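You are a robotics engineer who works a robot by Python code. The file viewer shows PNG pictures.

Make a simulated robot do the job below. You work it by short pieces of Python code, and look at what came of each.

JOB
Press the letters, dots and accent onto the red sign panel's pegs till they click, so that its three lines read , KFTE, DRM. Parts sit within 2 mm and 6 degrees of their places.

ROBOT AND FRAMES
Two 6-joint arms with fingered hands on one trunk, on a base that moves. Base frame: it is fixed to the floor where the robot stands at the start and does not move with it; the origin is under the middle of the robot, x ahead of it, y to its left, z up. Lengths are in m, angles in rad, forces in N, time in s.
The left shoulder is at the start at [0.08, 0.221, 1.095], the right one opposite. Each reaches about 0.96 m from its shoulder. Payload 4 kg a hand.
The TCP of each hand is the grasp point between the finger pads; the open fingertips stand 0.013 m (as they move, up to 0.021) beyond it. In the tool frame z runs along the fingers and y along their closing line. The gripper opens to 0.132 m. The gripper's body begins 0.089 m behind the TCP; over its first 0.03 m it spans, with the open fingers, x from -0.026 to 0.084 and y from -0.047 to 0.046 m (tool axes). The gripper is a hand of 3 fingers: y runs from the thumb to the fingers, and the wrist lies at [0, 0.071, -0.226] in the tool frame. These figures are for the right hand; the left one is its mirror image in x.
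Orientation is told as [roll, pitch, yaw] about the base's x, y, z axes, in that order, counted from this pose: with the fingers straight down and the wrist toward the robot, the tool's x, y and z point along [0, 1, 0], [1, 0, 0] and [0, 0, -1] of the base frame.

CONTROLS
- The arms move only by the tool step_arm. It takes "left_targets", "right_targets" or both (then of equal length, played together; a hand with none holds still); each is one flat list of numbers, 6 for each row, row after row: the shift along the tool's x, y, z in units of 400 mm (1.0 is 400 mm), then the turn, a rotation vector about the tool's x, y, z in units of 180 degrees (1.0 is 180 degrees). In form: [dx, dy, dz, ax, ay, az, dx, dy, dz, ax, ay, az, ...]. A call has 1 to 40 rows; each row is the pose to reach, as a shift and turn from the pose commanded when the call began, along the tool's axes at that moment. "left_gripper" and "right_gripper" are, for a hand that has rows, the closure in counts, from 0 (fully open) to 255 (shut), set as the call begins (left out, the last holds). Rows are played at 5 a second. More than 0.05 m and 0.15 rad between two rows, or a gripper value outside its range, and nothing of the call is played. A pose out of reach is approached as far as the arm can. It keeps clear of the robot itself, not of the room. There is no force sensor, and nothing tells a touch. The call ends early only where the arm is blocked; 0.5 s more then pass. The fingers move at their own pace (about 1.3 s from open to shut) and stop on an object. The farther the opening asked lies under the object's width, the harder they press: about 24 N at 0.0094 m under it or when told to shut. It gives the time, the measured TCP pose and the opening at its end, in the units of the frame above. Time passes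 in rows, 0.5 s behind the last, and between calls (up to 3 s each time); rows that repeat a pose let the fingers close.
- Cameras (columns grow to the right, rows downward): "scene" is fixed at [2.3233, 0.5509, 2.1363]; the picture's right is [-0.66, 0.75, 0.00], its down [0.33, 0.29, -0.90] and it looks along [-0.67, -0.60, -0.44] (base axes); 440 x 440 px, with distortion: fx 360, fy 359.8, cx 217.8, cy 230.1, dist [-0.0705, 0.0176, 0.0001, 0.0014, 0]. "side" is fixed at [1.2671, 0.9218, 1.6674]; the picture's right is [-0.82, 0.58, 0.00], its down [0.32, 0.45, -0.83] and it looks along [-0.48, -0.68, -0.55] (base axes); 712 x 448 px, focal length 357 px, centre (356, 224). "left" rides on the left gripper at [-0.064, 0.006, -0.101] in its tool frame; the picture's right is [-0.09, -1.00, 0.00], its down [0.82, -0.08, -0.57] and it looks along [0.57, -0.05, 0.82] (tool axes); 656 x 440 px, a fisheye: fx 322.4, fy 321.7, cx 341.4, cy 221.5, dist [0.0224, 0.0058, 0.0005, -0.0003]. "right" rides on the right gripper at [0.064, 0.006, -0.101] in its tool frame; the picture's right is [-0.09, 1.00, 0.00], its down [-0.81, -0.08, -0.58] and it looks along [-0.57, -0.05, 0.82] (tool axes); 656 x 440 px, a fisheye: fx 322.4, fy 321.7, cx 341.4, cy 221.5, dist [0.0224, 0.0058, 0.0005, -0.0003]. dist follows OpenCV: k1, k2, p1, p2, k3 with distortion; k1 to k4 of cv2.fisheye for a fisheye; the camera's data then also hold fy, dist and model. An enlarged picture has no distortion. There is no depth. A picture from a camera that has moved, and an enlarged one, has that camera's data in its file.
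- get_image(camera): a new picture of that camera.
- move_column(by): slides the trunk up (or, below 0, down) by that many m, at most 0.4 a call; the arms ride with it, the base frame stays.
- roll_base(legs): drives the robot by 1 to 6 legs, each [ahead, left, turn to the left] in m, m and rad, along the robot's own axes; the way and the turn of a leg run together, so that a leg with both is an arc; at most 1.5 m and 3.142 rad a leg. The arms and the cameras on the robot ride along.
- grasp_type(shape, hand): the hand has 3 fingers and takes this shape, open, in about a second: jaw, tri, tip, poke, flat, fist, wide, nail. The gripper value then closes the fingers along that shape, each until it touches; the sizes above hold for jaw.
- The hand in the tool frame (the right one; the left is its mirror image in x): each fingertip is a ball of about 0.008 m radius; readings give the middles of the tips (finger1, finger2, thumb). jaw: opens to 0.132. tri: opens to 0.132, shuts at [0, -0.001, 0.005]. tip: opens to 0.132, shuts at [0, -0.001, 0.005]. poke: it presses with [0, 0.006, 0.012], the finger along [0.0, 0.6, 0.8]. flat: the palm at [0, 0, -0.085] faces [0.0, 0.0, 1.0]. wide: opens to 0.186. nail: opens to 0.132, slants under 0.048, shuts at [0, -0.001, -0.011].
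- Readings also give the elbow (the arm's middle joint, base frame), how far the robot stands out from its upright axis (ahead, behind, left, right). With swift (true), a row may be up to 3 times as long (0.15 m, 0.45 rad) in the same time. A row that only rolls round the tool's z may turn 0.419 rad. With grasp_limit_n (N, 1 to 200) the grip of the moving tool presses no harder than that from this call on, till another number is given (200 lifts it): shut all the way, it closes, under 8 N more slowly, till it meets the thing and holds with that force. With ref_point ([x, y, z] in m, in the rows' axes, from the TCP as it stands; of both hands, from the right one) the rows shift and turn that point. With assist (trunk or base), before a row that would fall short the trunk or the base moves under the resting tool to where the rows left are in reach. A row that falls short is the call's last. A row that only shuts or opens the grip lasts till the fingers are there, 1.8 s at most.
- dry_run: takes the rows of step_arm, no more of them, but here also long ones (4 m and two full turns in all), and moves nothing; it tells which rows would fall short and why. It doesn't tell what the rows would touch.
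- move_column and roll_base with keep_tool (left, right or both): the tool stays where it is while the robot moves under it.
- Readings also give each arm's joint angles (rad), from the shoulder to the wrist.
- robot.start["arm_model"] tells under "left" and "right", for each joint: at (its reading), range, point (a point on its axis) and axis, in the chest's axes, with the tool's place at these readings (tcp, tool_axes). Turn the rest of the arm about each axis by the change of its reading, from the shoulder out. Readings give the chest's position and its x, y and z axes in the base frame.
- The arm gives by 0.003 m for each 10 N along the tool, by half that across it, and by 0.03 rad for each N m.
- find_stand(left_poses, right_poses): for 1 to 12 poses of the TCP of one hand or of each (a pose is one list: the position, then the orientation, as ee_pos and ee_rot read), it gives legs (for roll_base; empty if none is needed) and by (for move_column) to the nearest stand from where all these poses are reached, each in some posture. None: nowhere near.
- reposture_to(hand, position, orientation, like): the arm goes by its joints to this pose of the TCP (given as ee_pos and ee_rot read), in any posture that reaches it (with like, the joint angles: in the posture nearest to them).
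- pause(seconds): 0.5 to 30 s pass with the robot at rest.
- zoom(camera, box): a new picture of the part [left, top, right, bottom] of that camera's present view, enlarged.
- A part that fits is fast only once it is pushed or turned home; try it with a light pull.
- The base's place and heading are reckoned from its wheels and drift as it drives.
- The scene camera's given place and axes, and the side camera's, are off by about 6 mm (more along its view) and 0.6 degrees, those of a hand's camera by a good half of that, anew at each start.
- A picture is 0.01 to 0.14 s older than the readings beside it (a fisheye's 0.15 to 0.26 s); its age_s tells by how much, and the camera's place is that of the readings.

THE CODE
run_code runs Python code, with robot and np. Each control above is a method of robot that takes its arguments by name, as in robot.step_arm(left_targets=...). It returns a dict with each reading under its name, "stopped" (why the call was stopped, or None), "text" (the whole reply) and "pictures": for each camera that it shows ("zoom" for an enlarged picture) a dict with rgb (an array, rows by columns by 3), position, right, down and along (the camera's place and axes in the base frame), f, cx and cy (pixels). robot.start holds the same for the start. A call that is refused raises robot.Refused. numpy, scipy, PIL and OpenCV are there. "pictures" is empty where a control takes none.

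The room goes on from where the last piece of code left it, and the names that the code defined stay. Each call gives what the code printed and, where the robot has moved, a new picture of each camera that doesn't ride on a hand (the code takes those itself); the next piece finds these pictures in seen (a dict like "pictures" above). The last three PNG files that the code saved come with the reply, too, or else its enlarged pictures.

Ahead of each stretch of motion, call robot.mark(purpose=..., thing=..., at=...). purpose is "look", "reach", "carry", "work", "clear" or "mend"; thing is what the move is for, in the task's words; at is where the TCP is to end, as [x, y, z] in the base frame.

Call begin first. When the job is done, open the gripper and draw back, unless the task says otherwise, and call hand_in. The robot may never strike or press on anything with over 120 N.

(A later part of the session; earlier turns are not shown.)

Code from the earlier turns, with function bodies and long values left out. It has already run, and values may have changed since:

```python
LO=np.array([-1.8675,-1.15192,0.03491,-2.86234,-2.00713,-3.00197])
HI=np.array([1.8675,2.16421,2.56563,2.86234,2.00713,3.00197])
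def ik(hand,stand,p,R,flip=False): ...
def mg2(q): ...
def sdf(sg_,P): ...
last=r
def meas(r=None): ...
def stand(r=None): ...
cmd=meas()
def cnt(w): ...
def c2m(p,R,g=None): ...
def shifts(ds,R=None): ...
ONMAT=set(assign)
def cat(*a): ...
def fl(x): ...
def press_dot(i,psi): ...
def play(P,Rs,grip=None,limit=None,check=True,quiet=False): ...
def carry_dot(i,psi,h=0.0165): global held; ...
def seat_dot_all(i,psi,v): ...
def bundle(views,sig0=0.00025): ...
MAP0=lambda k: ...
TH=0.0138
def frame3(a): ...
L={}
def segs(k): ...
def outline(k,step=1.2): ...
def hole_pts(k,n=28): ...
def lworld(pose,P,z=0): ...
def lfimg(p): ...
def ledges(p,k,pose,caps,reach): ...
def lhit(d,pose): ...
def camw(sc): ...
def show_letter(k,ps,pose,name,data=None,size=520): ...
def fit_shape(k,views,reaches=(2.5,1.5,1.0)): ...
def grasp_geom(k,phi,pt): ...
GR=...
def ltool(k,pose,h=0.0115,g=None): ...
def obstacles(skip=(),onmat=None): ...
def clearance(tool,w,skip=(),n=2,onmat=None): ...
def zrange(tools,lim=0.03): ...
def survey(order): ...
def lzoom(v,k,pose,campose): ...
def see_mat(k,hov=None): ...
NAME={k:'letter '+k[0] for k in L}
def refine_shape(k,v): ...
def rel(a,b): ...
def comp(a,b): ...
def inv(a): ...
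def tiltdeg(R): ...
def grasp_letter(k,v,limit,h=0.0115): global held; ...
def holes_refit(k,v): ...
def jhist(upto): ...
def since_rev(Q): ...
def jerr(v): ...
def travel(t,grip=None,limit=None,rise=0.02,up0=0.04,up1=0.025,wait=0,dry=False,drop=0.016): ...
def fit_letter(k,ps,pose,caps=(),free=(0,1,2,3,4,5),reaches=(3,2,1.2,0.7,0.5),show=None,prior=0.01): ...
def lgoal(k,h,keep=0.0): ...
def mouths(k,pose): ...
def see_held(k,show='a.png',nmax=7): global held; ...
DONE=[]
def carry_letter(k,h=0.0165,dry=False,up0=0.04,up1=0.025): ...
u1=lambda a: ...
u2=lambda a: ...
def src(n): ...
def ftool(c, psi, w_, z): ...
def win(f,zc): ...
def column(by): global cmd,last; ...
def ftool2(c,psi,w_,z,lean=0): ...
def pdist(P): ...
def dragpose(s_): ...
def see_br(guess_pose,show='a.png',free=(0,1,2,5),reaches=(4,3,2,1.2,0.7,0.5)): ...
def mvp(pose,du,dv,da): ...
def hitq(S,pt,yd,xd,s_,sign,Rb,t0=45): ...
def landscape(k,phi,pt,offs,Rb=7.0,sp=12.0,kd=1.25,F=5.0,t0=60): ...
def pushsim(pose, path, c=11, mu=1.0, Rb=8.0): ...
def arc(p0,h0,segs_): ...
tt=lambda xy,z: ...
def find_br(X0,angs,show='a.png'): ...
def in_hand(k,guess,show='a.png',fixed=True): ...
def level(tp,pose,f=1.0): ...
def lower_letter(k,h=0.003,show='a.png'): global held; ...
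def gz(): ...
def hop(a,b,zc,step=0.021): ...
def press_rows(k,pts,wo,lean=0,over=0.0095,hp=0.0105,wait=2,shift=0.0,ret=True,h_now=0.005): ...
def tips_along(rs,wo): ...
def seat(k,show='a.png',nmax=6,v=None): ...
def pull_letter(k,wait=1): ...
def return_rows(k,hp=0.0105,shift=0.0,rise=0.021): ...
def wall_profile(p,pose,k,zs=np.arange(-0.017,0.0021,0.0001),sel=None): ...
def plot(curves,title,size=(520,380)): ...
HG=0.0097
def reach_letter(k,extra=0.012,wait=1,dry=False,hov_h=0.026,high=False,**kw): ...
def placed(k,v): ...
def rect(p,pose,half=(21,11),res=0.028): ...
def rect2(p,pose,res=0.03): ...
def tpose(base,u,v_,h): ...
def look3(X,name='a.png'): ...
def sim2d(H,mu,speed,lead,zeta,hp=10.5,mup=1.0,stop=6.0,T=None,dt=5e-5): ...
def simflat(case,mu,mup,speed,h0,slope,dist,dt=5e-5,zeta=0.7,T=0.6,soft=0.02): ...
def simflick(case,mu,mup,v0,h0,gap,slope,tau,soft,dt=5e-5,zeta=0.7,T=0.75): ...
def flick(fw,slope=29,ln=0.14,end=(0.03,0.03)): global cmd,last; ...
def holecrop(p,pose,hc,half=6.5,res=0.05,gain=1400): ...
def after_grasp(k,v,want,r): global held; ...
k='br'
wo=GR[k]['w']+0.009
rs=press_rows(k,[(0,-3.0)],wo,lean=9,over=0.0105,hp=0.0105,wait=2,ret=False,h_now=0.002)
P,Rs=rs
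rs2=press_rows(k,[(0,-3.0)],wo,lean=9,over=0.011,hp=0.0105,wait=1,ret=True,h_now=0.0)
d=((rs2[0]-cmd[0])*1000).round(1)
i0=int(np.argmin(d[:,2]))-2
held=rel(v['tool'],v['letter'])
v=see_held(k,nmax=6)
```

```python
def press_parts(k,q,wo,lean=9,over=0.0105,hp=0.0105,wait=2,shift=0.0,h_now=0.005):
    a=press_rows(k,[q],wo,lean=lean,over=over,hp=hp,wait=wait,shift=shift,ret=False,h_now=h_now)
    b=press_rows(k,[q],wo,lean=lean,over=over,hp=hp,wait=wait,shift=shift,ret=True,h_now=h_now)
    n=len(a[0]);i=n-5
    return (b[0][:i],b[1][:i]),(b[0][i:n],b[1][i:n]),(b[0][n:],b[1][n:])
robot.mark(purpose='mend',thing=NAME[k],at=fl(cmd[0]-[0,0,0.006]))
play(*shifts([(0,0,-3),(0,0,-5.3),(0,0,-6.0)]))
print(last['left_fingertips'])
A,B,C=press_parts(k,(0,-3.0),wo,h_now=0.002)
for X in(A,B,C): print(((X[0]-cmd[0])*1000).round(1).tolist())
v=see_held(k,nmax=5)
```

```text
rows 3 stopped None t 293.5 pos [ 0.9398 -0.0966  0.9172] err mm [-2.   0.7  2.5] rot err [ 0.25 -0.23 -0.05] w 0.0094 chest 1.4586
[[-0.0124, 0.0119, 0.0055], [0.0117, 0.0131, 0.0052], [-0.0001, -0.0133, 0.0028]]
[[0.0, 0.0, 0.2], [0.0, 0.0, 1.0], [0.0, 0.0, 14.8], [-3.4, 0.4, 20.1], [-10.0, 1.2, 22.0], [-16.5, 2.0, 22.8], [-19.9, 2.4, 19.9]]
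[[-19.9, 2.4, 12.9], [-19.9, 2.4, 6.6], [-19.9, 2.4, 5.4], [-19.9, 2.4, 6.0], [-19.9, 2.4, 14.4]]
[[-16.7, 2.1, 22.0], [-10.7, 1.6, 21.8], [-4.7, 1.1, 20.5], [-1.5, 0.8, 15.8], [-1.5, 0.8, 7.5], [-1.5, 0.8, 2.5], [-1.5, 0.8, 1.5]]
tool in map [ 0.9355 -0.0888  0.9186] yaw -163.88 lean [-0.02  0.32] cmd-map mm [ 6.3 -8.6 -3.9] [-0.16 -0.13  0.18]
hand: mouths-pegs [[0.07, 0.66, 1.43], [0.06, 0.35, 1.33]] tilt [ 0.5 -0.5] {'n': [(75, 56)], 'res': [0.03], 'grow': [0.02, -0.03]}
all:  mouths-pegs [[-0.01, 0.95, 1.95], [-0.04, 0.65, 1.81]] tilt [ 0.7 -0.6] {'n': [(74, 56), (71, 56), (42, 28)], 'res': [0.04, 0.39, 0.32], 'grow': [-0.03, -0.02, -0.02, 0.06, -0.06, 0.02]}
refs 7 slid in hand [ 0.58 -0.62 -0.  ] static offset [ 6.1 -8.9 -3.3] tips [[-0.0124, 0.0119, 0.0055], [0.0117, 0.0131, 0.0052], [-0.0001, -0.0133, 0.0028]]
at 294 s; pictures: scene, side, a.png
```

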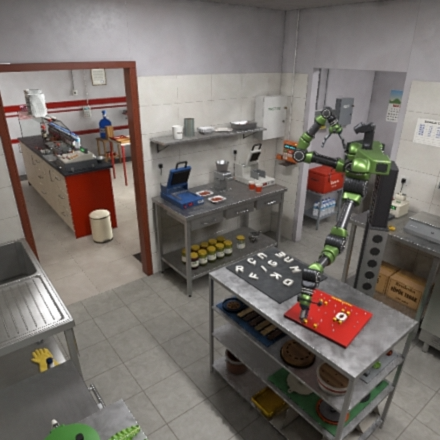

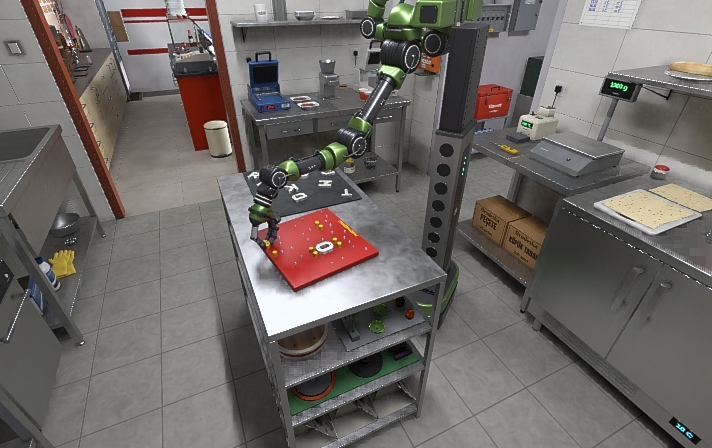

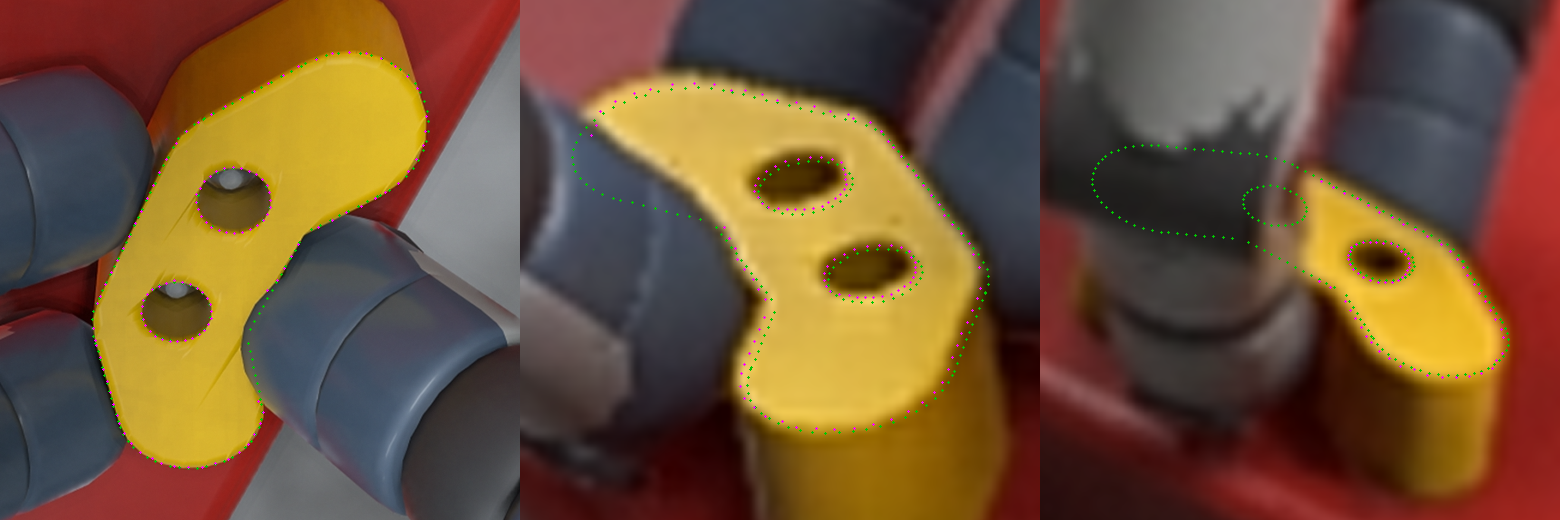

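```python
A,B,C=press_parts(k,(0,-3.0),wo,h_now=0.002)
robot.mark(purpose='work',thing=NAME[k],at=fl(B[0][2]))
play(*A,grip=cnt(wo))
v=seat(k)
```

```text
rows 7 stopped None t 296.0 pos [ 0.9207 -0.0946  0.9377] err mm [-2.6  0.7  3.1] rot err [ 0.09  0.16 -0.12] w 0.0193 chest 1.4579
tool in map [ 0.918  -0.0872  0.9383] yaw -163.60 lean [-2.42  8.22] cmd-map mm [ 5.2 -8.1 -3.6] [-0.28  0.28 -0.02]
hand z  [[0.22, 0.52, 0.65], [0.3, 0.21, 0.36]] tilt [ 1.5 -1.1] [(40, 26)] [0.09]
fixed z [[-0.04, 0.16, 2.11], [0.04, -0.16, 2.11]] tilt [0. 0.] [(57, 28), (65, 34)] [0.22, 0.12]
all     [[-0.2, 0.66, 1.88], [-0.29, 0.35, 1.86]] tilt [ 0.1 -0.4] [(42, 25), (58, 28), (66, 37)] [0.05, 0.32, 0.14]
refs 11 tips [[-0.0114, 0.0162, 0.0048], [0.012, 0.0173, 0.0046], [0.0004, -0.0176, 0.0042]]
at 296 s; pictures: scene, side, a.png
```

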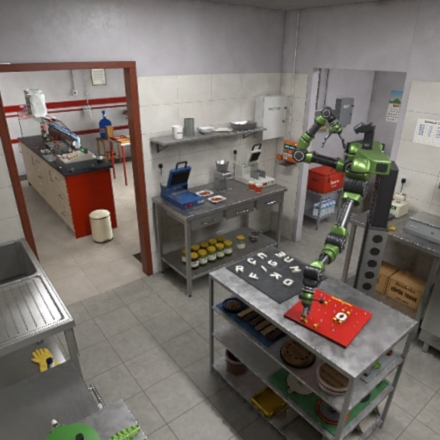

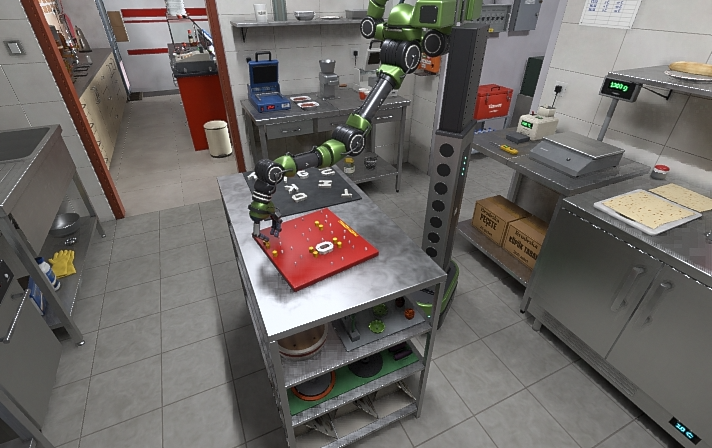

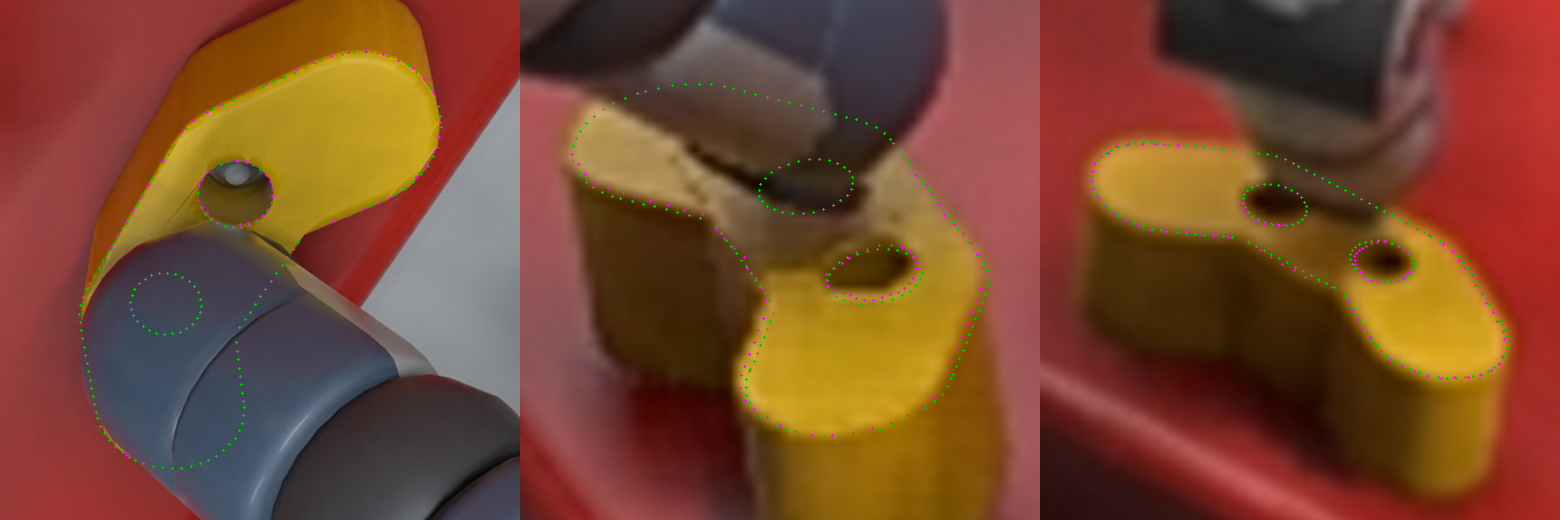

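```python
A,B,C=press_parts(k,(0,-3.0),wo,over=0.011,h_now=0.002)
rs=cat(B,C);print(((rs[0]-cmd[0])*1000).round(1).tolist())
assert len(rs[0])==12 and np.abs((rs[0][0]-cmd[0])[:2]).max()<0.003
play(*rs)
v=pull_letter(k,wait=1);print(last['left_gripper_width'])
```

```text
[[-1.1, 0.4, -7.0], [-1.1, 0.4, -13.8], [-1.1, 0.4, -15.0], [-1.1, 0.4, -14.4], [-1.1, 0.4, -5.5], [2.1, 0.2, 2.1], [8.1, -0.4, 1.9], [14.1, -0.9, 0.6], [17.3, -1.2, -4.1], [17.3, -1.2, -12.4], [17.3, -1.2, -17.4], [17.3, -1.2, -18.4]]
rows 12 stopped None t 298.7 pos [ 0.9371 -0.0953  0.9179] err mm [-3.5  1.2  1.7] rot err [ 0.07  0.02 -0.16] w 0.0183 chest 1.4579
rows 5 stopped None t 300.5 pos [ 0.9371 -0.0951  0.9229] err mm [-3.5  1.4  2.2] rot err [ 0.07  0.02 -0.16] w 0.0076 chest 1.4579
tool in map [ 0.9336 -0.0869  0.9225] yaw -163.92 lean [-0.37  0.45] cmd-map mm [ 7.  -9.6 -1.8] [ 0.09 -0.17  0.1 ]
hand z  [[0.11, 0.22, 0.24], [0.19, -0.1, 0.19]] tilt [ 0.2 -0.6] [(52, 56)] [0.05]
fixed z [[-0.04, 0.16, 1.13], [0.04, -0.16, 1.13]] tilt [0. 0.] [(55, 56), (37, 23)] [0.24, 0.28]
all     [[-0.04, 0.56, 0.88], [-0.03, 0.25, 0.83]] tilt [ 0.3 -0.5] [(54, 56), (55, 56), (37, 26)] [0.03, 0.37, 0.26]
refs 7 tips [[-0.0115, 0.0094, 0.006], [0.0128, 0.0103, 0.0048], [-0.0002, -0.0138, 0.0047]]
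0.0076
at 301 s; pictures: scene, side, a.png
```

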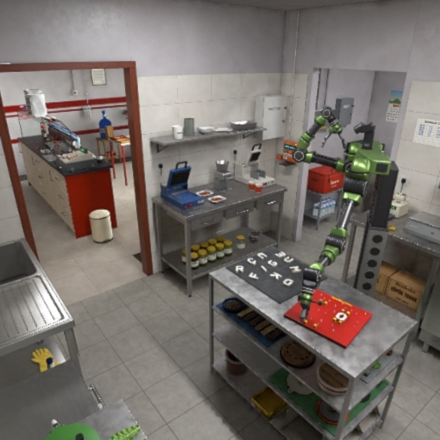

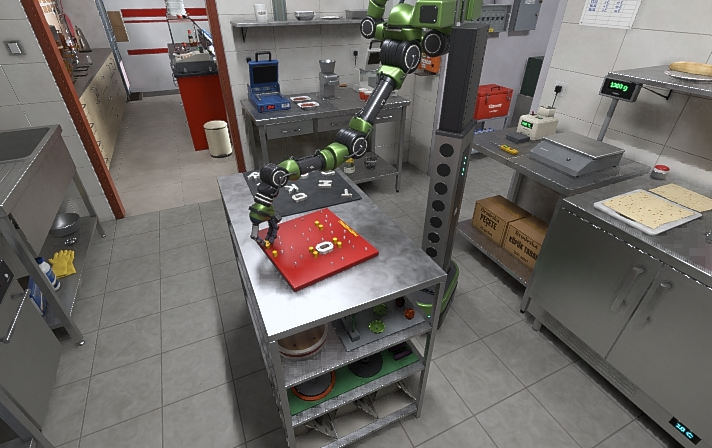

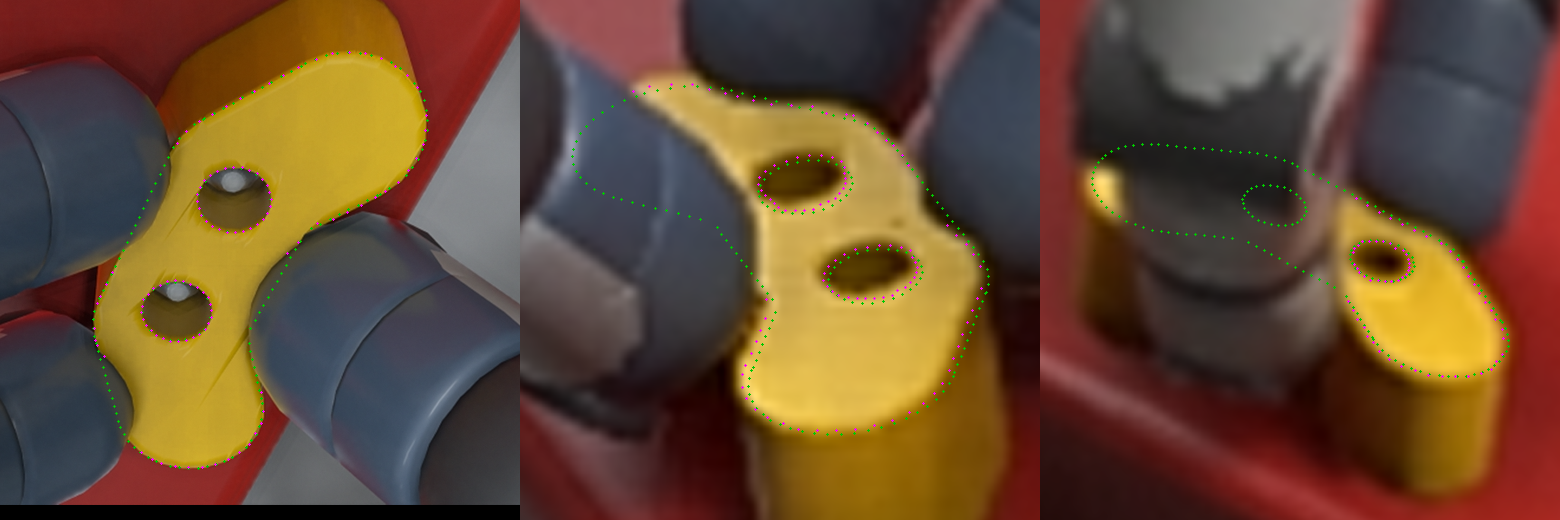

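```python
placed('br',v);print(DONE,ONMAT)
survey(['C','I','G','F','R','K','E','T','U2','D','U1','M'])
print({k:(GR[k]['phi'],L[k]['holes'].round(1).tolist()) for k in ONMAT})
```

```text
['O', 'br'] {'F', 'D', 'T', 'U1', 'I', 'C', 'U2', 'E', 'M', 'G', 'R', 'K'}
C c [0.4 0.4] w 44.1 (14, -14, 0) 0.0 yaw 159>-91 trunk (np.float64(1.3), np.float64(1.58)) (np.float64(1.3), np.float64(1.47))
     mat [(30.7, 'U1', 'f2'), (54.0, 'R', 'th')] panel [(20.3, ('p', 29), 'f2'), (20.4, ('p', 28), 'f1')]
I c [0.5 0. ] w 11.0 (0, 0, 0) 0.0 yaw 154>-91 trunk (np.float64(1.3), np.float64(1.58)) (np.float64(1.3), np.float64(1.49))
     mat [(30.1, 'G', 'f2'), (51.7, 'K', 'f1')] panel [(15.4, 'C', 'th'), (17.8, ('p', 31), 'f2')]
G c [-0.9  8.3] w 43.1 (5, -8, 8) 0.5 yaw -179>-83 trunk (np.float64(1.3), np.float64(1.58)) (np.float64(1.3), np.float64(1.47))
     mat [(47.6, 'U2', 'f1'), (49.5, 'U1', 'f2')] panel [(14.4, 'I', 'th'), (14.7, 'br', 'f2')]
F c [-1.9 17. ] w 42.7 (4, -4, -8) -0.0 yaw 176>-110 trunk (np.float64(1.3), np.float64(1.57)) (np.float64(1.3), np.float64(1.58))
     mat [(64.4, 'R', 'f2'), (71.3, 'K', 'f1')] panel [(4.7, ('D', 24), 'th'), (5.1, 'O', 'th')]
R c [  0.1 -10.5] w 44.3 (14, -12, 0) 0.1 yaw 128>-91 trunk (np.float64(1.44), np.float64(1.5)) (np.float64(1.33), np.float64(1.58))
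     mat [(145.7, 'K', 'f1'), (170.2, 'U1', 'f2')] panel [(4.6, ('p', 3), 'f2'), (8.6, ('p', 13), 'th')]
K c [-8.8  0. ] w 27.5 (0, 0, 44) 0.1 yaw 175>89 trunk (np.float64(1.3), np.float64(1.58)) (np.float64(1.45), np.float64(1.48))
     mat [(55.5, 'D', 'f1'), (67.1, 'M', 'f1')] panel [(13.4, 'O', 'th'), (36.0, ('D', 25), 'th')]
E c [-4.8  0.2] w 36.0 (0, 0, 0) 0.0 yaw 75>89 trunk (np.float64(1.3), np.float64(1.58)) (np.float64(1.42), np.float64(1.58))
     mat [(7.7, 'U2', 'f2'), (86.1, 'U1', 'th')] panel [(18.7, ('p', 8), 'f2'), (26.1, ('D', 4), 'f2')]
T c [-0.7 -6. ] w 10.9 (0, 0, 0) -0.0 yaw 150>89 trunk (np.float64(1.44), np.float64(1.58)) (np.float64(1.46), np.float64(1.58))
     mat [(65.3, 'M', 'th'), (134.8, 'D', 'th')] panel [(11.7, 'E', 'th'), (17.0, 'F', 'f1')]
U2 c [1. 2.] w 44.7 (0, 0, 0) 0.0 yaw 85>-91 trunk (np.float64(1.3), np.float64(1.58)) (np.float64(1.3), np.float64(1.58))
     mat [(49.1, 'M', 'f1'), (104.1, 'U1', 'th')] panel [(-1.5, 'R', 'f1'), (5.2, ('p', 19), 'th')]
D c [ 0.7 -1.6] w 44.8 (0, 0, 0) 0.0 yaw -89>-91 trunk (np.float64(1.53), np.float64(1.58)) (np.float64(1.3), np.float64(1.58))
     mat [(103.7, 'M', 'f1'), (121.6, ('p', 0), 'th')] panel [(-0.7, 'U2', 'f1'), (19.2, ('D', 17), 'f2')]
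U1 c [-0.5  2. ] w 44.8 (0, 0, 0) 0.0 yaw 167>89 trunk (np.float64(1.3), np.float64(1.58)) (np.float64(1.51), np.float64(1.58))
     mat [(198.2, 'M', 'f1'), (484.8, ('p', 0), 'f1')] panel [(-0.8, 'R', 'f1'), (12.7, ('p', 1), 'th')]
M c [ 0.6 -8. ] w 51.3 (0, 0, 1) 0.1 yaw 54>-91 trunk (np.float64(1.42), np.float64(1.58)) (np.float64(1.42), np.float64(1.58))
     mat [(261.0, 'E', 'f1'), (264.6, 'U1', 'f2')] panel [(-3.5, 'U1', 'th'), (35.8, ('D', 4), 'th')]
{'F': (-108.5, [[-16.9, -19.9], [11.9, 23.8]]), 'D': (-90, [[-16.5, -23.9], [17.3, 6.9]]), 'T': (90, [[-14.0, 23.8], [-0.1, -11.9]]), 'U1': (90, [[16.9, 2.0], [-16.9, 2.0]]), 'I': (-90, [[0.0, -17.9], [-0.1, 17.9]]), 'C': (-90, [[-16.8, 7.9], [5.2, -23.9]]), 'U2': (-90, [[17.2, 2.0], [-16.6, 1.9]]), 'E': (90, [[-16.9, 23.9], [13.8, -23.8]]), 'M': (-90, [[19.9, -17.9], [-19.9, -17.8]]), 'G': (-82, [[-17.2, 3.0], [16.6, -7.9]]), 'R': (-90, [[-16.8, -20.8], [4.0, 21.9]]), 'K': (90, [[-16.6, 20.7], [-16.5, -21.0]])}
at 301 s; pictures: none, as the robot has not moved
```

```python
k='C';rs=reach_letter(k,wait=0,dry=True);print(len(rs[0]),L[k]['mat'][0],LO,HI if 'HI' in globals() else None)
```

```text
0 [ 0.9406 -0.0965  0.9292] yaw -164 lean 0 [ 1.2416  0.6263  0.988  -0.1354 -0.9338 -2.9235]
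2 [ 0.9213 -0.1311  0.9554] yaw -165 lean 0 [ 1.1877  0.5493  1.1948 -0.1468 -1.0662 -2.9089]
4 [ 0.8801 -0.2053  0.9632] yaw -169 lean 0 [ 1.0596  0.4279  1.4134 -0.1856 -1.1721 -2.8548]
6 [ 0.8387 -0.2798  0.9663] yaw -173 lean 0 [ 0.9142  0.3425  1.5527 -0.2263 -1.2373 -2.7983]
8 [ 0.7973 -0.3543  0.9674] yaw -178 lean 0 [ 0.7551  0.2901  1.632  -0.2676 -1.2783 -2.7395]
10 [ 0.7559 -0.4288  0.9668] yaw 176 lean 0 [ 0.5885  0.2717  1.6564 -0.3087 -1.3013 -2.6783]
12 [ 0.7145 -0.5033  0.9648] yaw 170 lean 0 [ 0.4227  0.2882  1.6267 -0.349  -1.3082 -2.6137]
14 [ 0.6731 -0.5778  0.9608] yaw 165 lean 0 [ 0.266   0.3393  1.5405 -0.3888 -1.2968 -2.543 ]
16 [ 0.6371 -0.6427  0.9542] yaw 161 lean 0 [ 0.1413  0.4118  1.411  -0.4249 -1.2647 -2.4709]
18 [ 0.6223 -0.6693  0.9437] yaw 159 lean 0 [ 0.094   0.4478  1.3242 -0.4436 -1.2272 -2.4285]
20 [ 0.6223 -0.6693  0.9317] yaw 159 lean 0 [ 0.094   0.445   1.2936 -0.4489 -1.1973 -2.4132]
22 [ 0.6223 -0.6693  0.9293] yaw 159 lean 0 [ 0.094   0.4446  1.2872 -0.4501 -1.1911 -2.41  ]
23 [ 0.6223 -0.6693  0.9292] yaw 159 lean 0 [ 0.094   0.4446  1.287  -0.4501 -1.1909 -2.4099]
every row is in reach
left fingertips at the last pose, as now bent (base frame): [[0.615, -0.655, 0.925], [0.607, -0.677, 0.926], [0.634, -0.674, 0.927]]
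24 [ 0.619  -0.6557  0.9055] [-1.8675 -1.1519  0.0349 -2.8623 -2.0071 -3.002 ] [1.8675 2.1642 2.5656 2.8623 2.0071 3.002 ]
at 301 s; pictures: scene, side
```

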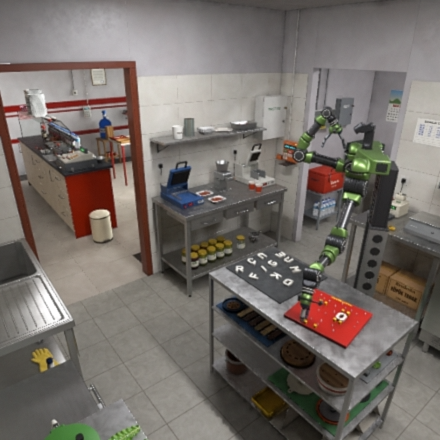

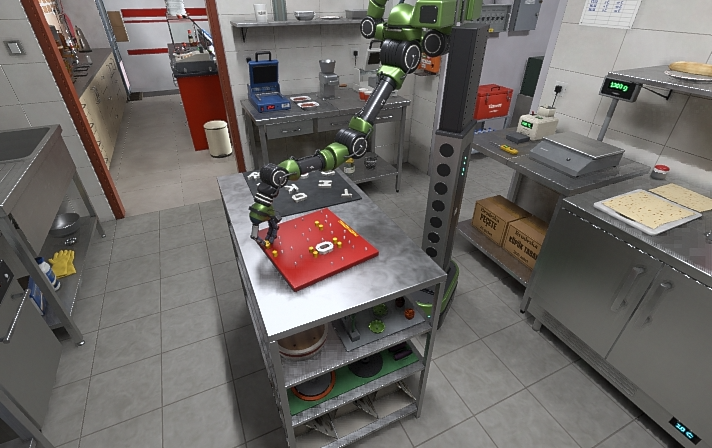

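```python
v=reach_letter(k,wait=0);holes_refit(k,v);refine_shape(k,v)
```

```text
rows 24 stopped None t 306.2 pos [ 0.6192 -0.6688  0.932 ] err mm [-3.1  0.5  2.8] rot err [ 0.06  0.16 -0.08] w 0.0559 chest 1.4574
seen C.0:0.01 C.1:0.06 U1.1:0.05 R.0:0.09 R.1:0.04
tool in map [ 0.6166 -0.6576  0.9333] yaw 159.29 lean [-0.01  0.09] cmd-map mm [  5.6 -11.7  -4.1] [ 0.01 -0.09  0.07]
letter seen off by mm [0.05 0.33 0.51] [ 0.    0.   -0.15] {'n': [(186, 56)], 'res': [0.29], 'grow': [0.3, -0.01]}
hover off by [-1.8 -1.7  1.5]
holes moved [[0.0, 0.01], [0.0, 0.06]] spacing 38.57 pegs 38.61
goal angle -1.28
on plane: off [0.01 0.02 0.  ] -0.01 nodes moved 0.85 r 6.13
free fit off [-0.01  0.01 -0.  ] [-0.02 -0.02 -0.02] {'n': [(211, 56)], 'res': [0.03], 'grow': [0.03, -0.02]}
at 306 s; pictures: scene, side, a.png
```

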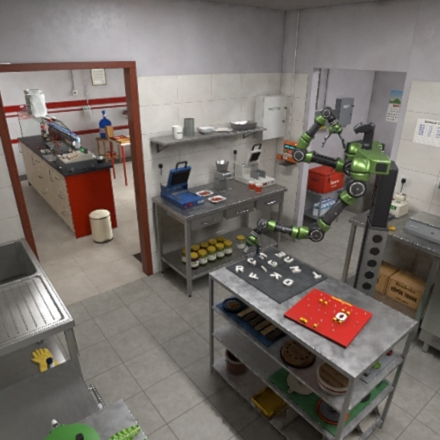

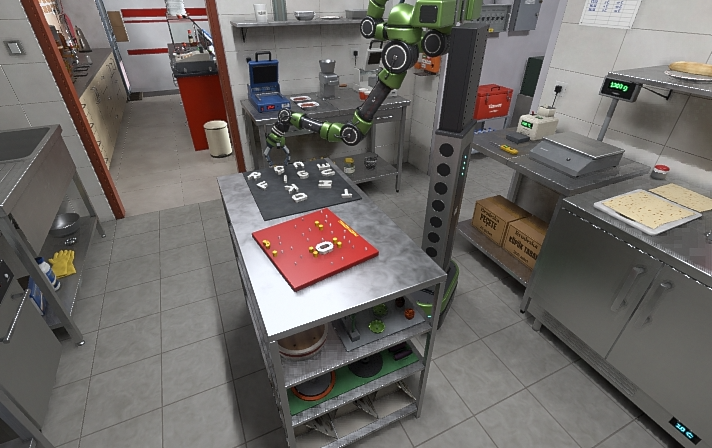

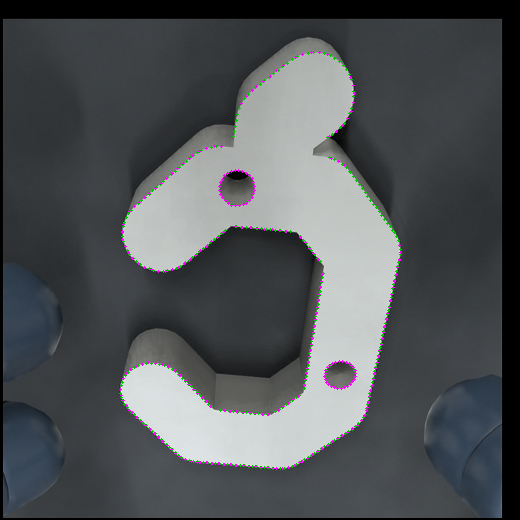

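```python
print(L[k]['nodes'].round(1).tolist(),L[k]['ed'])
print(GR[k]);print(grasp_geom(k,-90,(0,0)),grasp_geom(k,-90,(0,0.4)))
print(landscape(k,-90,(0,0),np.arange(0,8.1,1)).round(2))
```

```text
[[-16.7, -14.9], [-16.8, 14.9], [-7.7, -23.9], [-7.9, 23.8], [-4.7, -38.2], [0.1, -33.9], [1.1, -24.1], [8.2, -23.8], [7.8, 23.8], [17.0, -14.9], [16.9, 15.0]] [[10  8]
 [ 8  3]
 [ 3  1]
 [ 1  0]
 [ 0  2]
 [ 2  7]
 [ 7  9]
 [ 6  5]
 [ 5  4]]
{'phi': -90, 'c': array([0.4125, 0.4   ]), 'w': np.float64(0.04412500000000335), 'ang': (14, -14, 0), 'df': np.float64(0.0)}
{'phi': -90, 'c': array([0.425, 0.   ]), 'w': np.float64(0.04425000000000334), 'ang': (13, -14, 0), 'df': np.float64(0.1)} {'phi': -90, 'c': array([0.425, 0.4  ]), 'w': np.float64(0.04425000000000334), 'ang': (15, -12, 0), 'df': np.float64(-0.1)}
[[ -8.   -88.5   57.69]
 [ -7.   -89.25  58.05]
 [ -6.   -89.5   58.38]
 [ -5.   -89.75  58.67]
 [ -4.   -90.    58.92]
 [ -3.   -90.    59.11]
 [ -2.   -90.    59.25]
 [ -1.   -90.    59.33]
 [ -0.   -89.75  59.36]
 [  1.   -89.75  59.33]
 [  2.   -89.75  59.25]
 [  3.   -89.75  59.11]
 [  4.   -89.75  58.92]
 [  5.   -89.75  58.68]
 [  6.   -90.    58.38]
 [  7.   -90.5   58.05]
 [  8.   -91.    57.69]]
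at 306 s; pictures: none, as the robot has not moved
```

```python
GR[k]=grasp_geom(k,-90,(0,0))
w=grasp_letter(k,v,4,HG);print(last['left_gripper_width'])
rs=carry_letter(k,dry=True);print(len(rs[0]))
```

```text
rows 1 stopped None t 308.5 pos [ 0.6235 -0.6663  0.9025] err mm [-0.7  0.9  0.8] rot err [ 0.05  0.25 -0.13] w 0.0417 chest 1.4574
tool in map [ 0.6206 -0.6546  0.9048] yaw 159.41 lean [ 0.02 -0.01] cmd-map mm [  3.6 -12.6  -3. ] [-0.01 -0.08  0.  ]
off wanted [ 2.   0.9 -1.1] 2 tips [[-0.0113, 0.0283, 0.0059], [0.0123, 0.0287, 0.0048], [-0.0001, -0.0295, 0.0042]]
letter moved [ 0.75 -0.3   0.06] [-0.  -0.1  0.5] {'n': [(213, 56)], 'res': [0.03], 'grow': [0.03, -0.02]}
ball centres over its bottom [7.2 8.3 8.8]
0.0417
0 [ 0.6242 -0.6672  0.9107] yaw 159 lean 0 [ 0.1067  0.4398  1.2418 -0.455  -1.1402 -2.3973]
2 [ 0.6379 -0.6316  0.9411] yaw 164 lean 0 [ 0.1561  0.3896  1.4079 -0.4536 -1.2598 -2.4174]
4 [ 0.67   -0.5484  0.9509] yaw 177 lean 0 [ 0.2861  0.2952  1.5764 -0.4854 -1.3624 -2.3769]
6 [ 0.7022 -0.4649  0.9562] yaw -170 lean 0 [ 0.437   0.2375  1.6734 -0.5198 -1.4347 -2.3257]
8 [ 0.7345 -0.3813  0.9595] yaw -156 lean 0 [ 0.6043  0.2189  1.7088 -0.5527 -1.4876 -2.2692]
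10 [ 0.7667 -0.2977  0.9614] yaw -142 lean 0 [ 0.7792  0.2412  1.684  -0.5824 -1.5238 -2.2082]
12 [ 0.799  -0.214   0.9621] yaw -128 lean 0 [ 0.9507  0.304   1.5975 -0.6082 -1.5418 -2.1398]
14 [ 0.8313 -0.1303  0.9615] yaw -115 lean 0 [ 1.1093  0.4061  1.4432 -0.6304 -1.5368 -2.0578]
16 [ 0.8635 -0.0467  0.9591] yaw -103 lean 0 [ 1.2498  0.5513  1.2028 -0.6506 -1.4984 -1.9508]
18 [0.8906 0.0234 0.9535] yaw -94 lean 0 [ 1.3525  0.7276  0.8797 -0.6714 -1.4154 -1.8184]
20 [0.8981 0.043  0.9447] yaw -92 lean 0 [ 1.3788  0.8023  0.7167 -0.6838 -1.3559 -1.7504]
22 [0.8981 0.043  0.9332] yaw -92 lean 0 [ 1.3788  0.8144  0.6597 -0.6905 -1.3212 -1.7211]
24 [0.8981 0.043  0.931 ] yaw -92 lean 0 [ 1.3788  0.8172  0.648  -0.692  -1.3144 -1.7153]
25 [0.8981 0.043  0.9309] yaw -92 lean 0 [ 1.3788  0.8173  0.6476 -0.6921 -1.3141 -1.7151]
every row is in reach
left fingertips at the last pose, as now bent (base frame): [[0.883, 0.015, 0.928], [0.907, 0.014, 0.928], [0.897, 0.072, 0.929]]
26
at 309 s; pictures: scene, side, b.png
```

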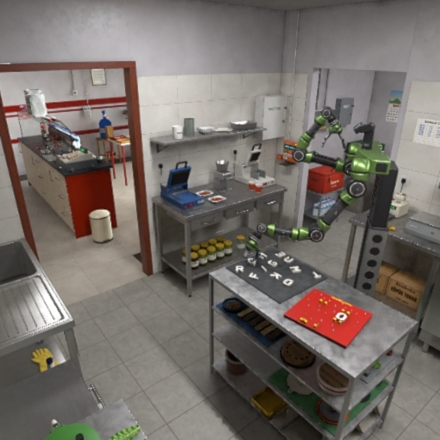

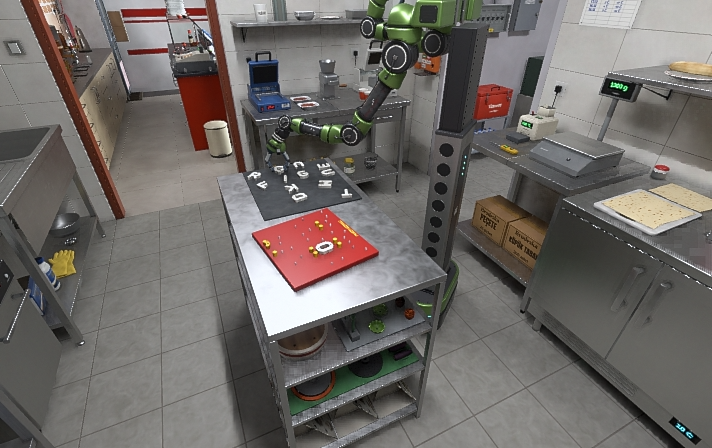

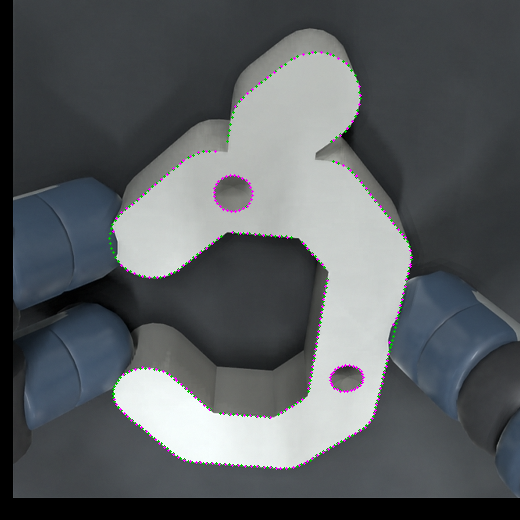

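```python
def balls(k):
    b=(np.array(last['left_fingertips'])-held[0])@held[1]*1000;d,vv=sdf(segs(k),b[:,:2])
    print('balls',b.round(1).tolist(),'gap',(d-8).round(1),'normals deg',np.degrees(np.arctan2(vv[:,1],vv[:,0])).round(0))
balls(k)
```

```text
balls [[27.9, -13.1, -6.6], [28.4, 10.5, -5.5], [-29.8, -1.4, -5.0]] gap [-3.  -1.6 -0.9] normals deg [  10.  -21. -180.]
at 309 s; pictures: none, as the robot has not moved
```

```python
v=carry_letter(k);print(last['left_gripper_width']);balls(k)
```

```text
rows 26 stopped None t 314.5 pos [0.8959 0.0449 0.9343] err mm [-2.2  1.9  3.4] rot err [-0.04  0.23  0.2 ] w 0.0416 chest 1.4587
tool in map [0.894  0.0512 0.9342] yaw -91.56 lean [-0.25  0.14] cmd-map mm [ 4.1 -8.1 -3.3] [ 0.13 -0.13 -0.14]
hand: mouths-pegs [[2.07, -0.04, 16.91], [2.19, -0.14, 17.02]] tilt [-0.2  0.1] {'n': [(202, 56)], 'res': [0.03], 'grow': [0.03, -0.01]}
all:  mouths-pegs [[1.59, -0.15, 17.54], [1.66, -0.17, 17.92]] tilt [-0.1  0.6] {'n': [(202, 56), (127, 28), (225, 56)], 'res': [0.05, 0.42, 0.13], 'grow': [-0.0, 0.02, -0.31, 0.09, -0.04, 0.07]}
refs 8 slid in hand [-0.07  0.33 -0.92] static offset [ 6.  -7.9 -3. ] tips [[-0.0113, 0.0283, 0.0059], [0.0123, 0.0287, 0.0048], [-0.0001, -0.0295, 0.0042]]
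0.0416
balls [[27.6, -12.9, -7.6], [28.1, 10.7, -6.4], [-30.2, -1.3, -5.9]] gap [-3.3 -2.  -0.6] normals deg [  11.  -21. -180.]
at 314 s; pictures: scene, side, a.png
```

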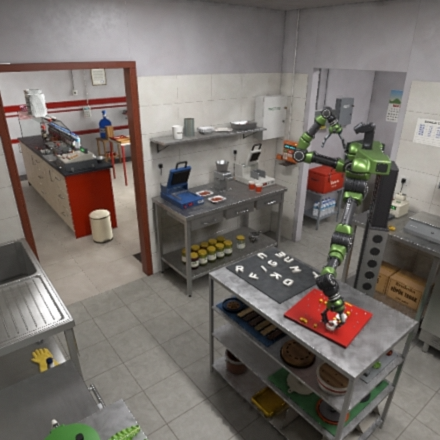

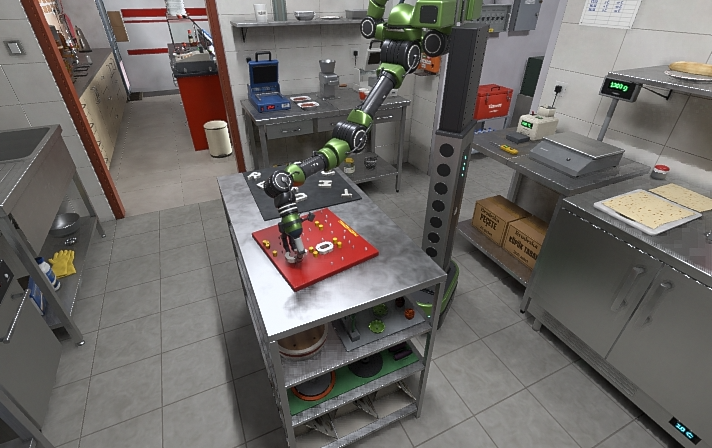

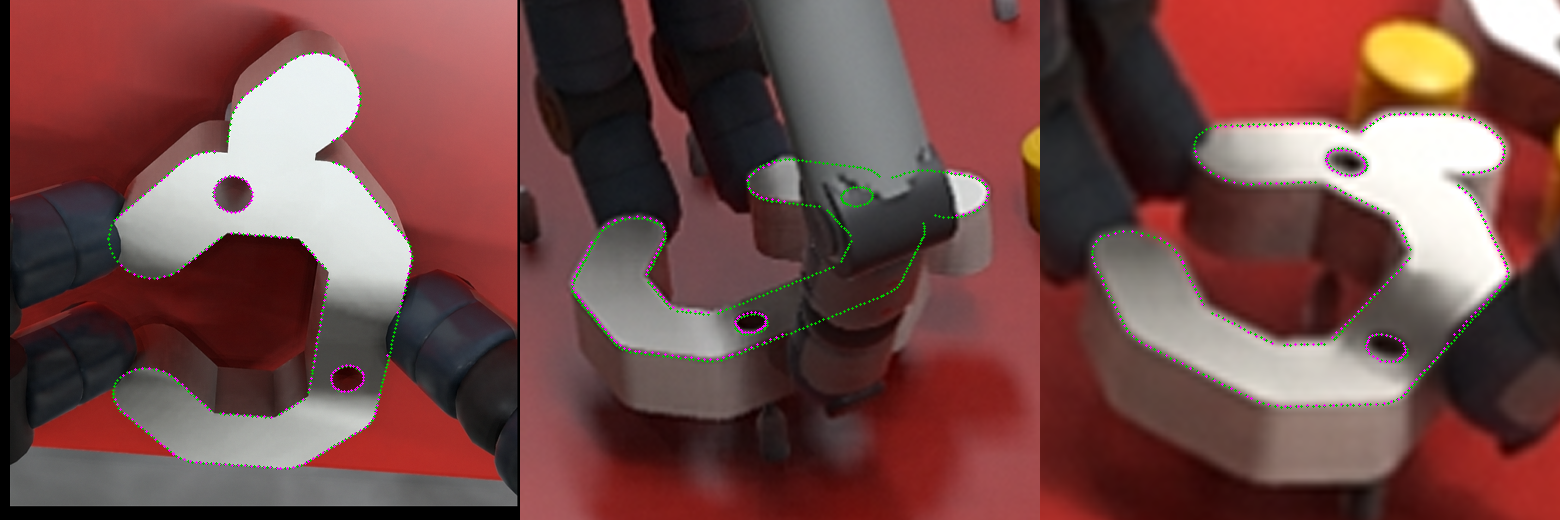

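```python
v=lower_letter(k,0.0024);print(last['left_gripper_width'],(meas()[0]-cmd[0])*1000)
```

```text
tool in map [0.8912 0.0507 0.9194] yaw -91.59 lean [-0.22 -0.51] cmd-map mm [ 5.2 -7.5 -3.8] [ 0.24 -0.07 -0.21]
hand: mouths-pegs [[-0.34, -0.37, 2.6], [-0.32, -0.31, 2.25]] tilt [-0.  -0.6] {'n': [(207, 56)], 'res': [0.03], 'grow': [0.04, -0.01]}
all:  mouths-pegs [[-0.34, -0.37, 2.65], [-0.33, -0.3, 2.26]] tilt [ 0.1 -0.6] {'n': [(207, 56), (142, 28), (224, 56)], 'res': [0.03, 0.37, 0.2], 'grow': [0.03, -0.01, -0.05, 0.0, -0.04, 0.05]}
refs 9 slid in hand [ 0.56 -0.27  0.4 ] static offset [ 6.  -7.9 -3. ] tips [[-0.0113, 0.0283, 0.0059], [0.0123, 0.0287, 0.0048], [-0.0001, -0.0295, 0.0042]]
0.0416 [-2.9735 -0.133   3.06  ]
at 316 s; pictures: scene, side, a.png
```

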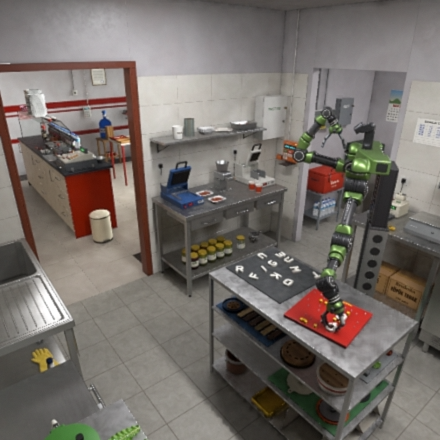

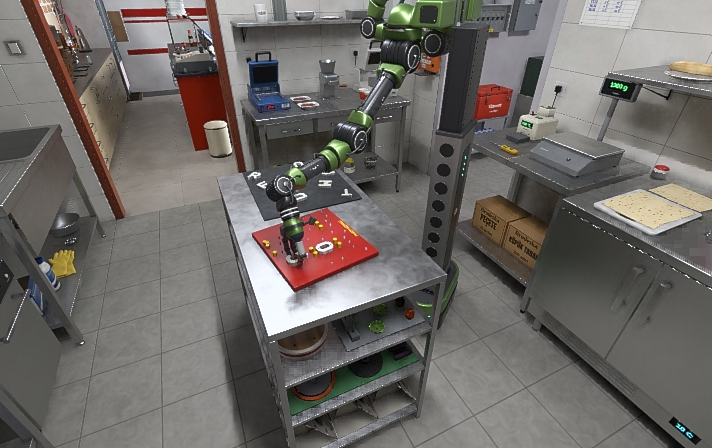

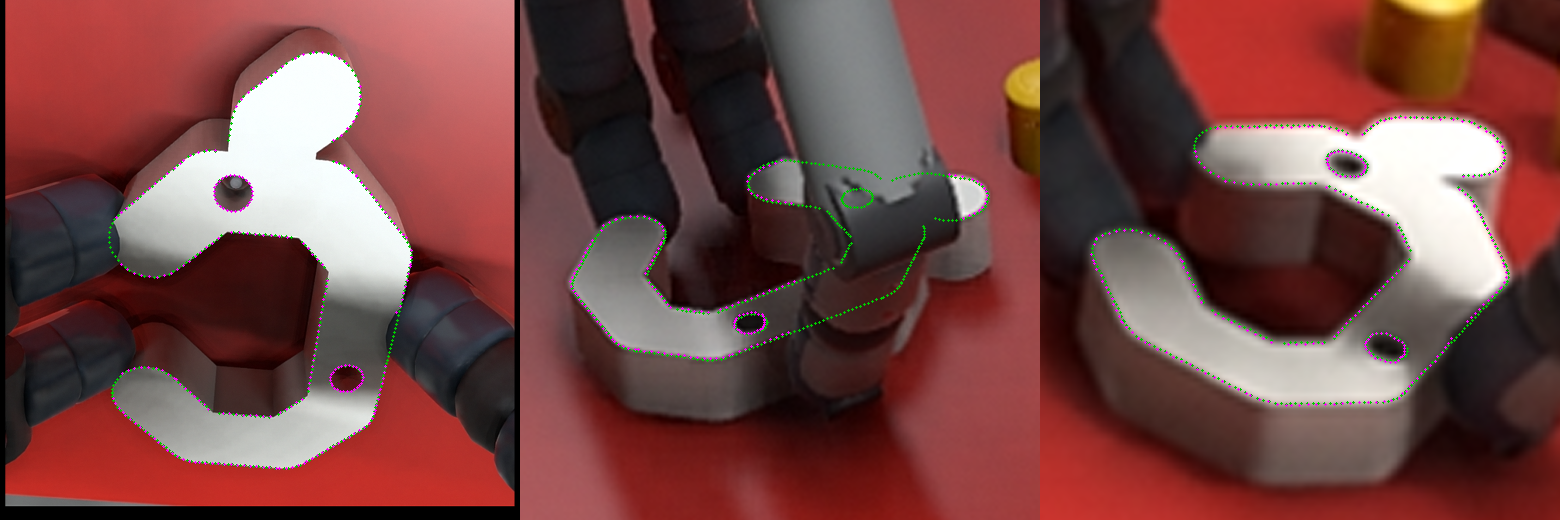

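```python
def press_and_pull(k,q,extra=0.009,lean=9,over=0.011,hp=0.0105,wait=2,shift=0.0,h_now=0.002,dry=False,pull=True):
    wo=GR[k]['w']+extra
    A,B,C=press_parts(k,q,wo,lean=lean,over=over,hp=hp,wait=wait,shift=shift,h_now=h_now);rs=cat(cat(A,B),C)
    if dry:
        g=gz()
        for p,R in zip(*rs):
            print(((p-cmd[0])*1000).round(1),clearance(c2m(p,R,g),wo,[k],2),round(mg2(ik('left',stand(),p,R)),2))
        return rs
    robot.mark(purpose='work',thing=NAME[k],at=fl(B[0][2]))
    play(*rs,grip=cnt(wo))
    if pull:
        v=pull_letter(k,wait=1);print('width',last['left_gripper_width']);return v
rs=press_and_pull(k,(-16.7,-3),dry=True)
```

```text
[0.  0.  0.2] [(18.6, ('p', 28), 'f1'), (19.8, ('p', 29), 'f2')] 0.17
[0. 0. 1.] [(18.9, ('p', 28), 'f1'), (20.1, ('p', 29), 'f2')] 0.18
[ 0.  0. 14.] [(24.2, ('p', 28), 'f1'), (25.2, ('p', 29), 'f2')] 0.22
[-0.2 -3.3 19.8] [(24.9, ('p', 28), 'f1'), (26.0, ('p', 29), 'f2')] 0.24
[-0.5 -9.5 22.7] [(23.8, ('p', 28), 'f1'), (25.0, ('p', 29), 'f2')] 0.25
[ -0.8 -15.6  24.4] [(23.6, ('p', 28), 'f1'), (24.8, ('p', 29), 'f2')] 0.24
[ -0.9 -18.9  22. ] [(21.0, ('p', 28), 'f1'), (22.3, ('p', 29), 'f2')] 0.23
[ -0.9 -18.9  15. ] [(14.6, ('p', 28), 'f1'), (16.1, ('p', 29), 'f2')] 0.21
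[ -0.9 -18.9   8.2] [(8.8, ('p', 28), 'f1'), (10.7, ('p', 29), 'f2')] 0.19
[ -0.9 -18.9   7. ] [(7.8, ('p', 28), 'f1'), (9.8, ('p', 29), 'f2')] 0.18
[ -0.9 -18.9   7.6] [(8.3, ('p', 28), 'f1'), (10.3, ('p', 29), 'f2')] 0.18
[ -0.9 -18.9  16.5] [(15.9, ('p', 28), 'f1'), (17.4, ('p', 29), 'f2')] 0.21
[ -0.3 -15.7  23.6] [(22.8, ('p', 28), 'f1'), (23.9, ('p', 29), 'f2')] 0.24
[ 0.8 -9.7 22.5] [(23.6, ('p', 28), 'f1'), (24.3, ('p', 29), 'f2')] 0.23
[ 1.9 -3.7 20.3] [(25.2, ('p', 28), 'f1'), (25.4, ('p', 29), 'f2')] 0.22
[ 2.5 -0.5 15. ] [(24.5, ('p', 28), 'f1'), (24.6, ('p', 29), 'f2')] 0.19
[ 2.5 -0.5  6.7] [(21.2, ('p', 28), 'f1'), (21.2, ('p', 29), 'f2')] 0.16
[ 2.5 -0.5  1.7] [(19.2, ('p', 28), 'f1'), (19.2, ('p', 29), 'f2')] 0.14
[ 2.5 -0.5  0.7] [(18.8, ('p', 28), 'f1'), (18.8, ('p', 29), 'f2')] 0.14
at 316 s; pictures: none, as the robot has not moved
```

```python
v=press_and_pull(k,(-16.7,-3))
```

```text
rows 19 stopped None t 320.9 pos [0.8968 0.0429 0.9186] err mm [-2.1  0.3  2.2] rot err [-0.07  0.06 -0.18] w 0.0529 chest 1.4587
rows 5 stopped None t 322.8 pos [0.8966 0.0433 0.9238] err mm [-2.3  0.7  2.9] rot err [-0.13 -0.05 -0.07] w 0.0414 chest 1.4588
tool in map [0.8929 0.0509 0.9236] yaw -91.62 lean [ 0.06 -0.18] cmd-map mm [ 6.  -8.3 -2.7] [0.18 0.11 0.13]
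hand z  [[0.05, 0.01, 0.43], [0.09, 0.03, 0.24]] tilt [ 0.1 -0.3] [(192, 56)] [0.05]
fixed z [[-0.02, -0.01, 1.08], [0.02, 0.01, 1.08]] tilt [0. 0.] [(140, 28), (196, 56)] [0.27, 0.2]
all     [[-0.24, 0.01, 0.76], [-0.21, 0.06, 0.76]] tilt [0. 0.] [(194, 56), (137, 28), (192, 56)] [0.02, 0.41, 0.15]
refs 8 tips [[-0.0116, 0.0291, 0.0048], [0.0124, 0.0285, 0.005], [-0.0004, -0.0282, 0.0038]]
width 0.0414
at 323 s; pictures: scene, side, a.png
```

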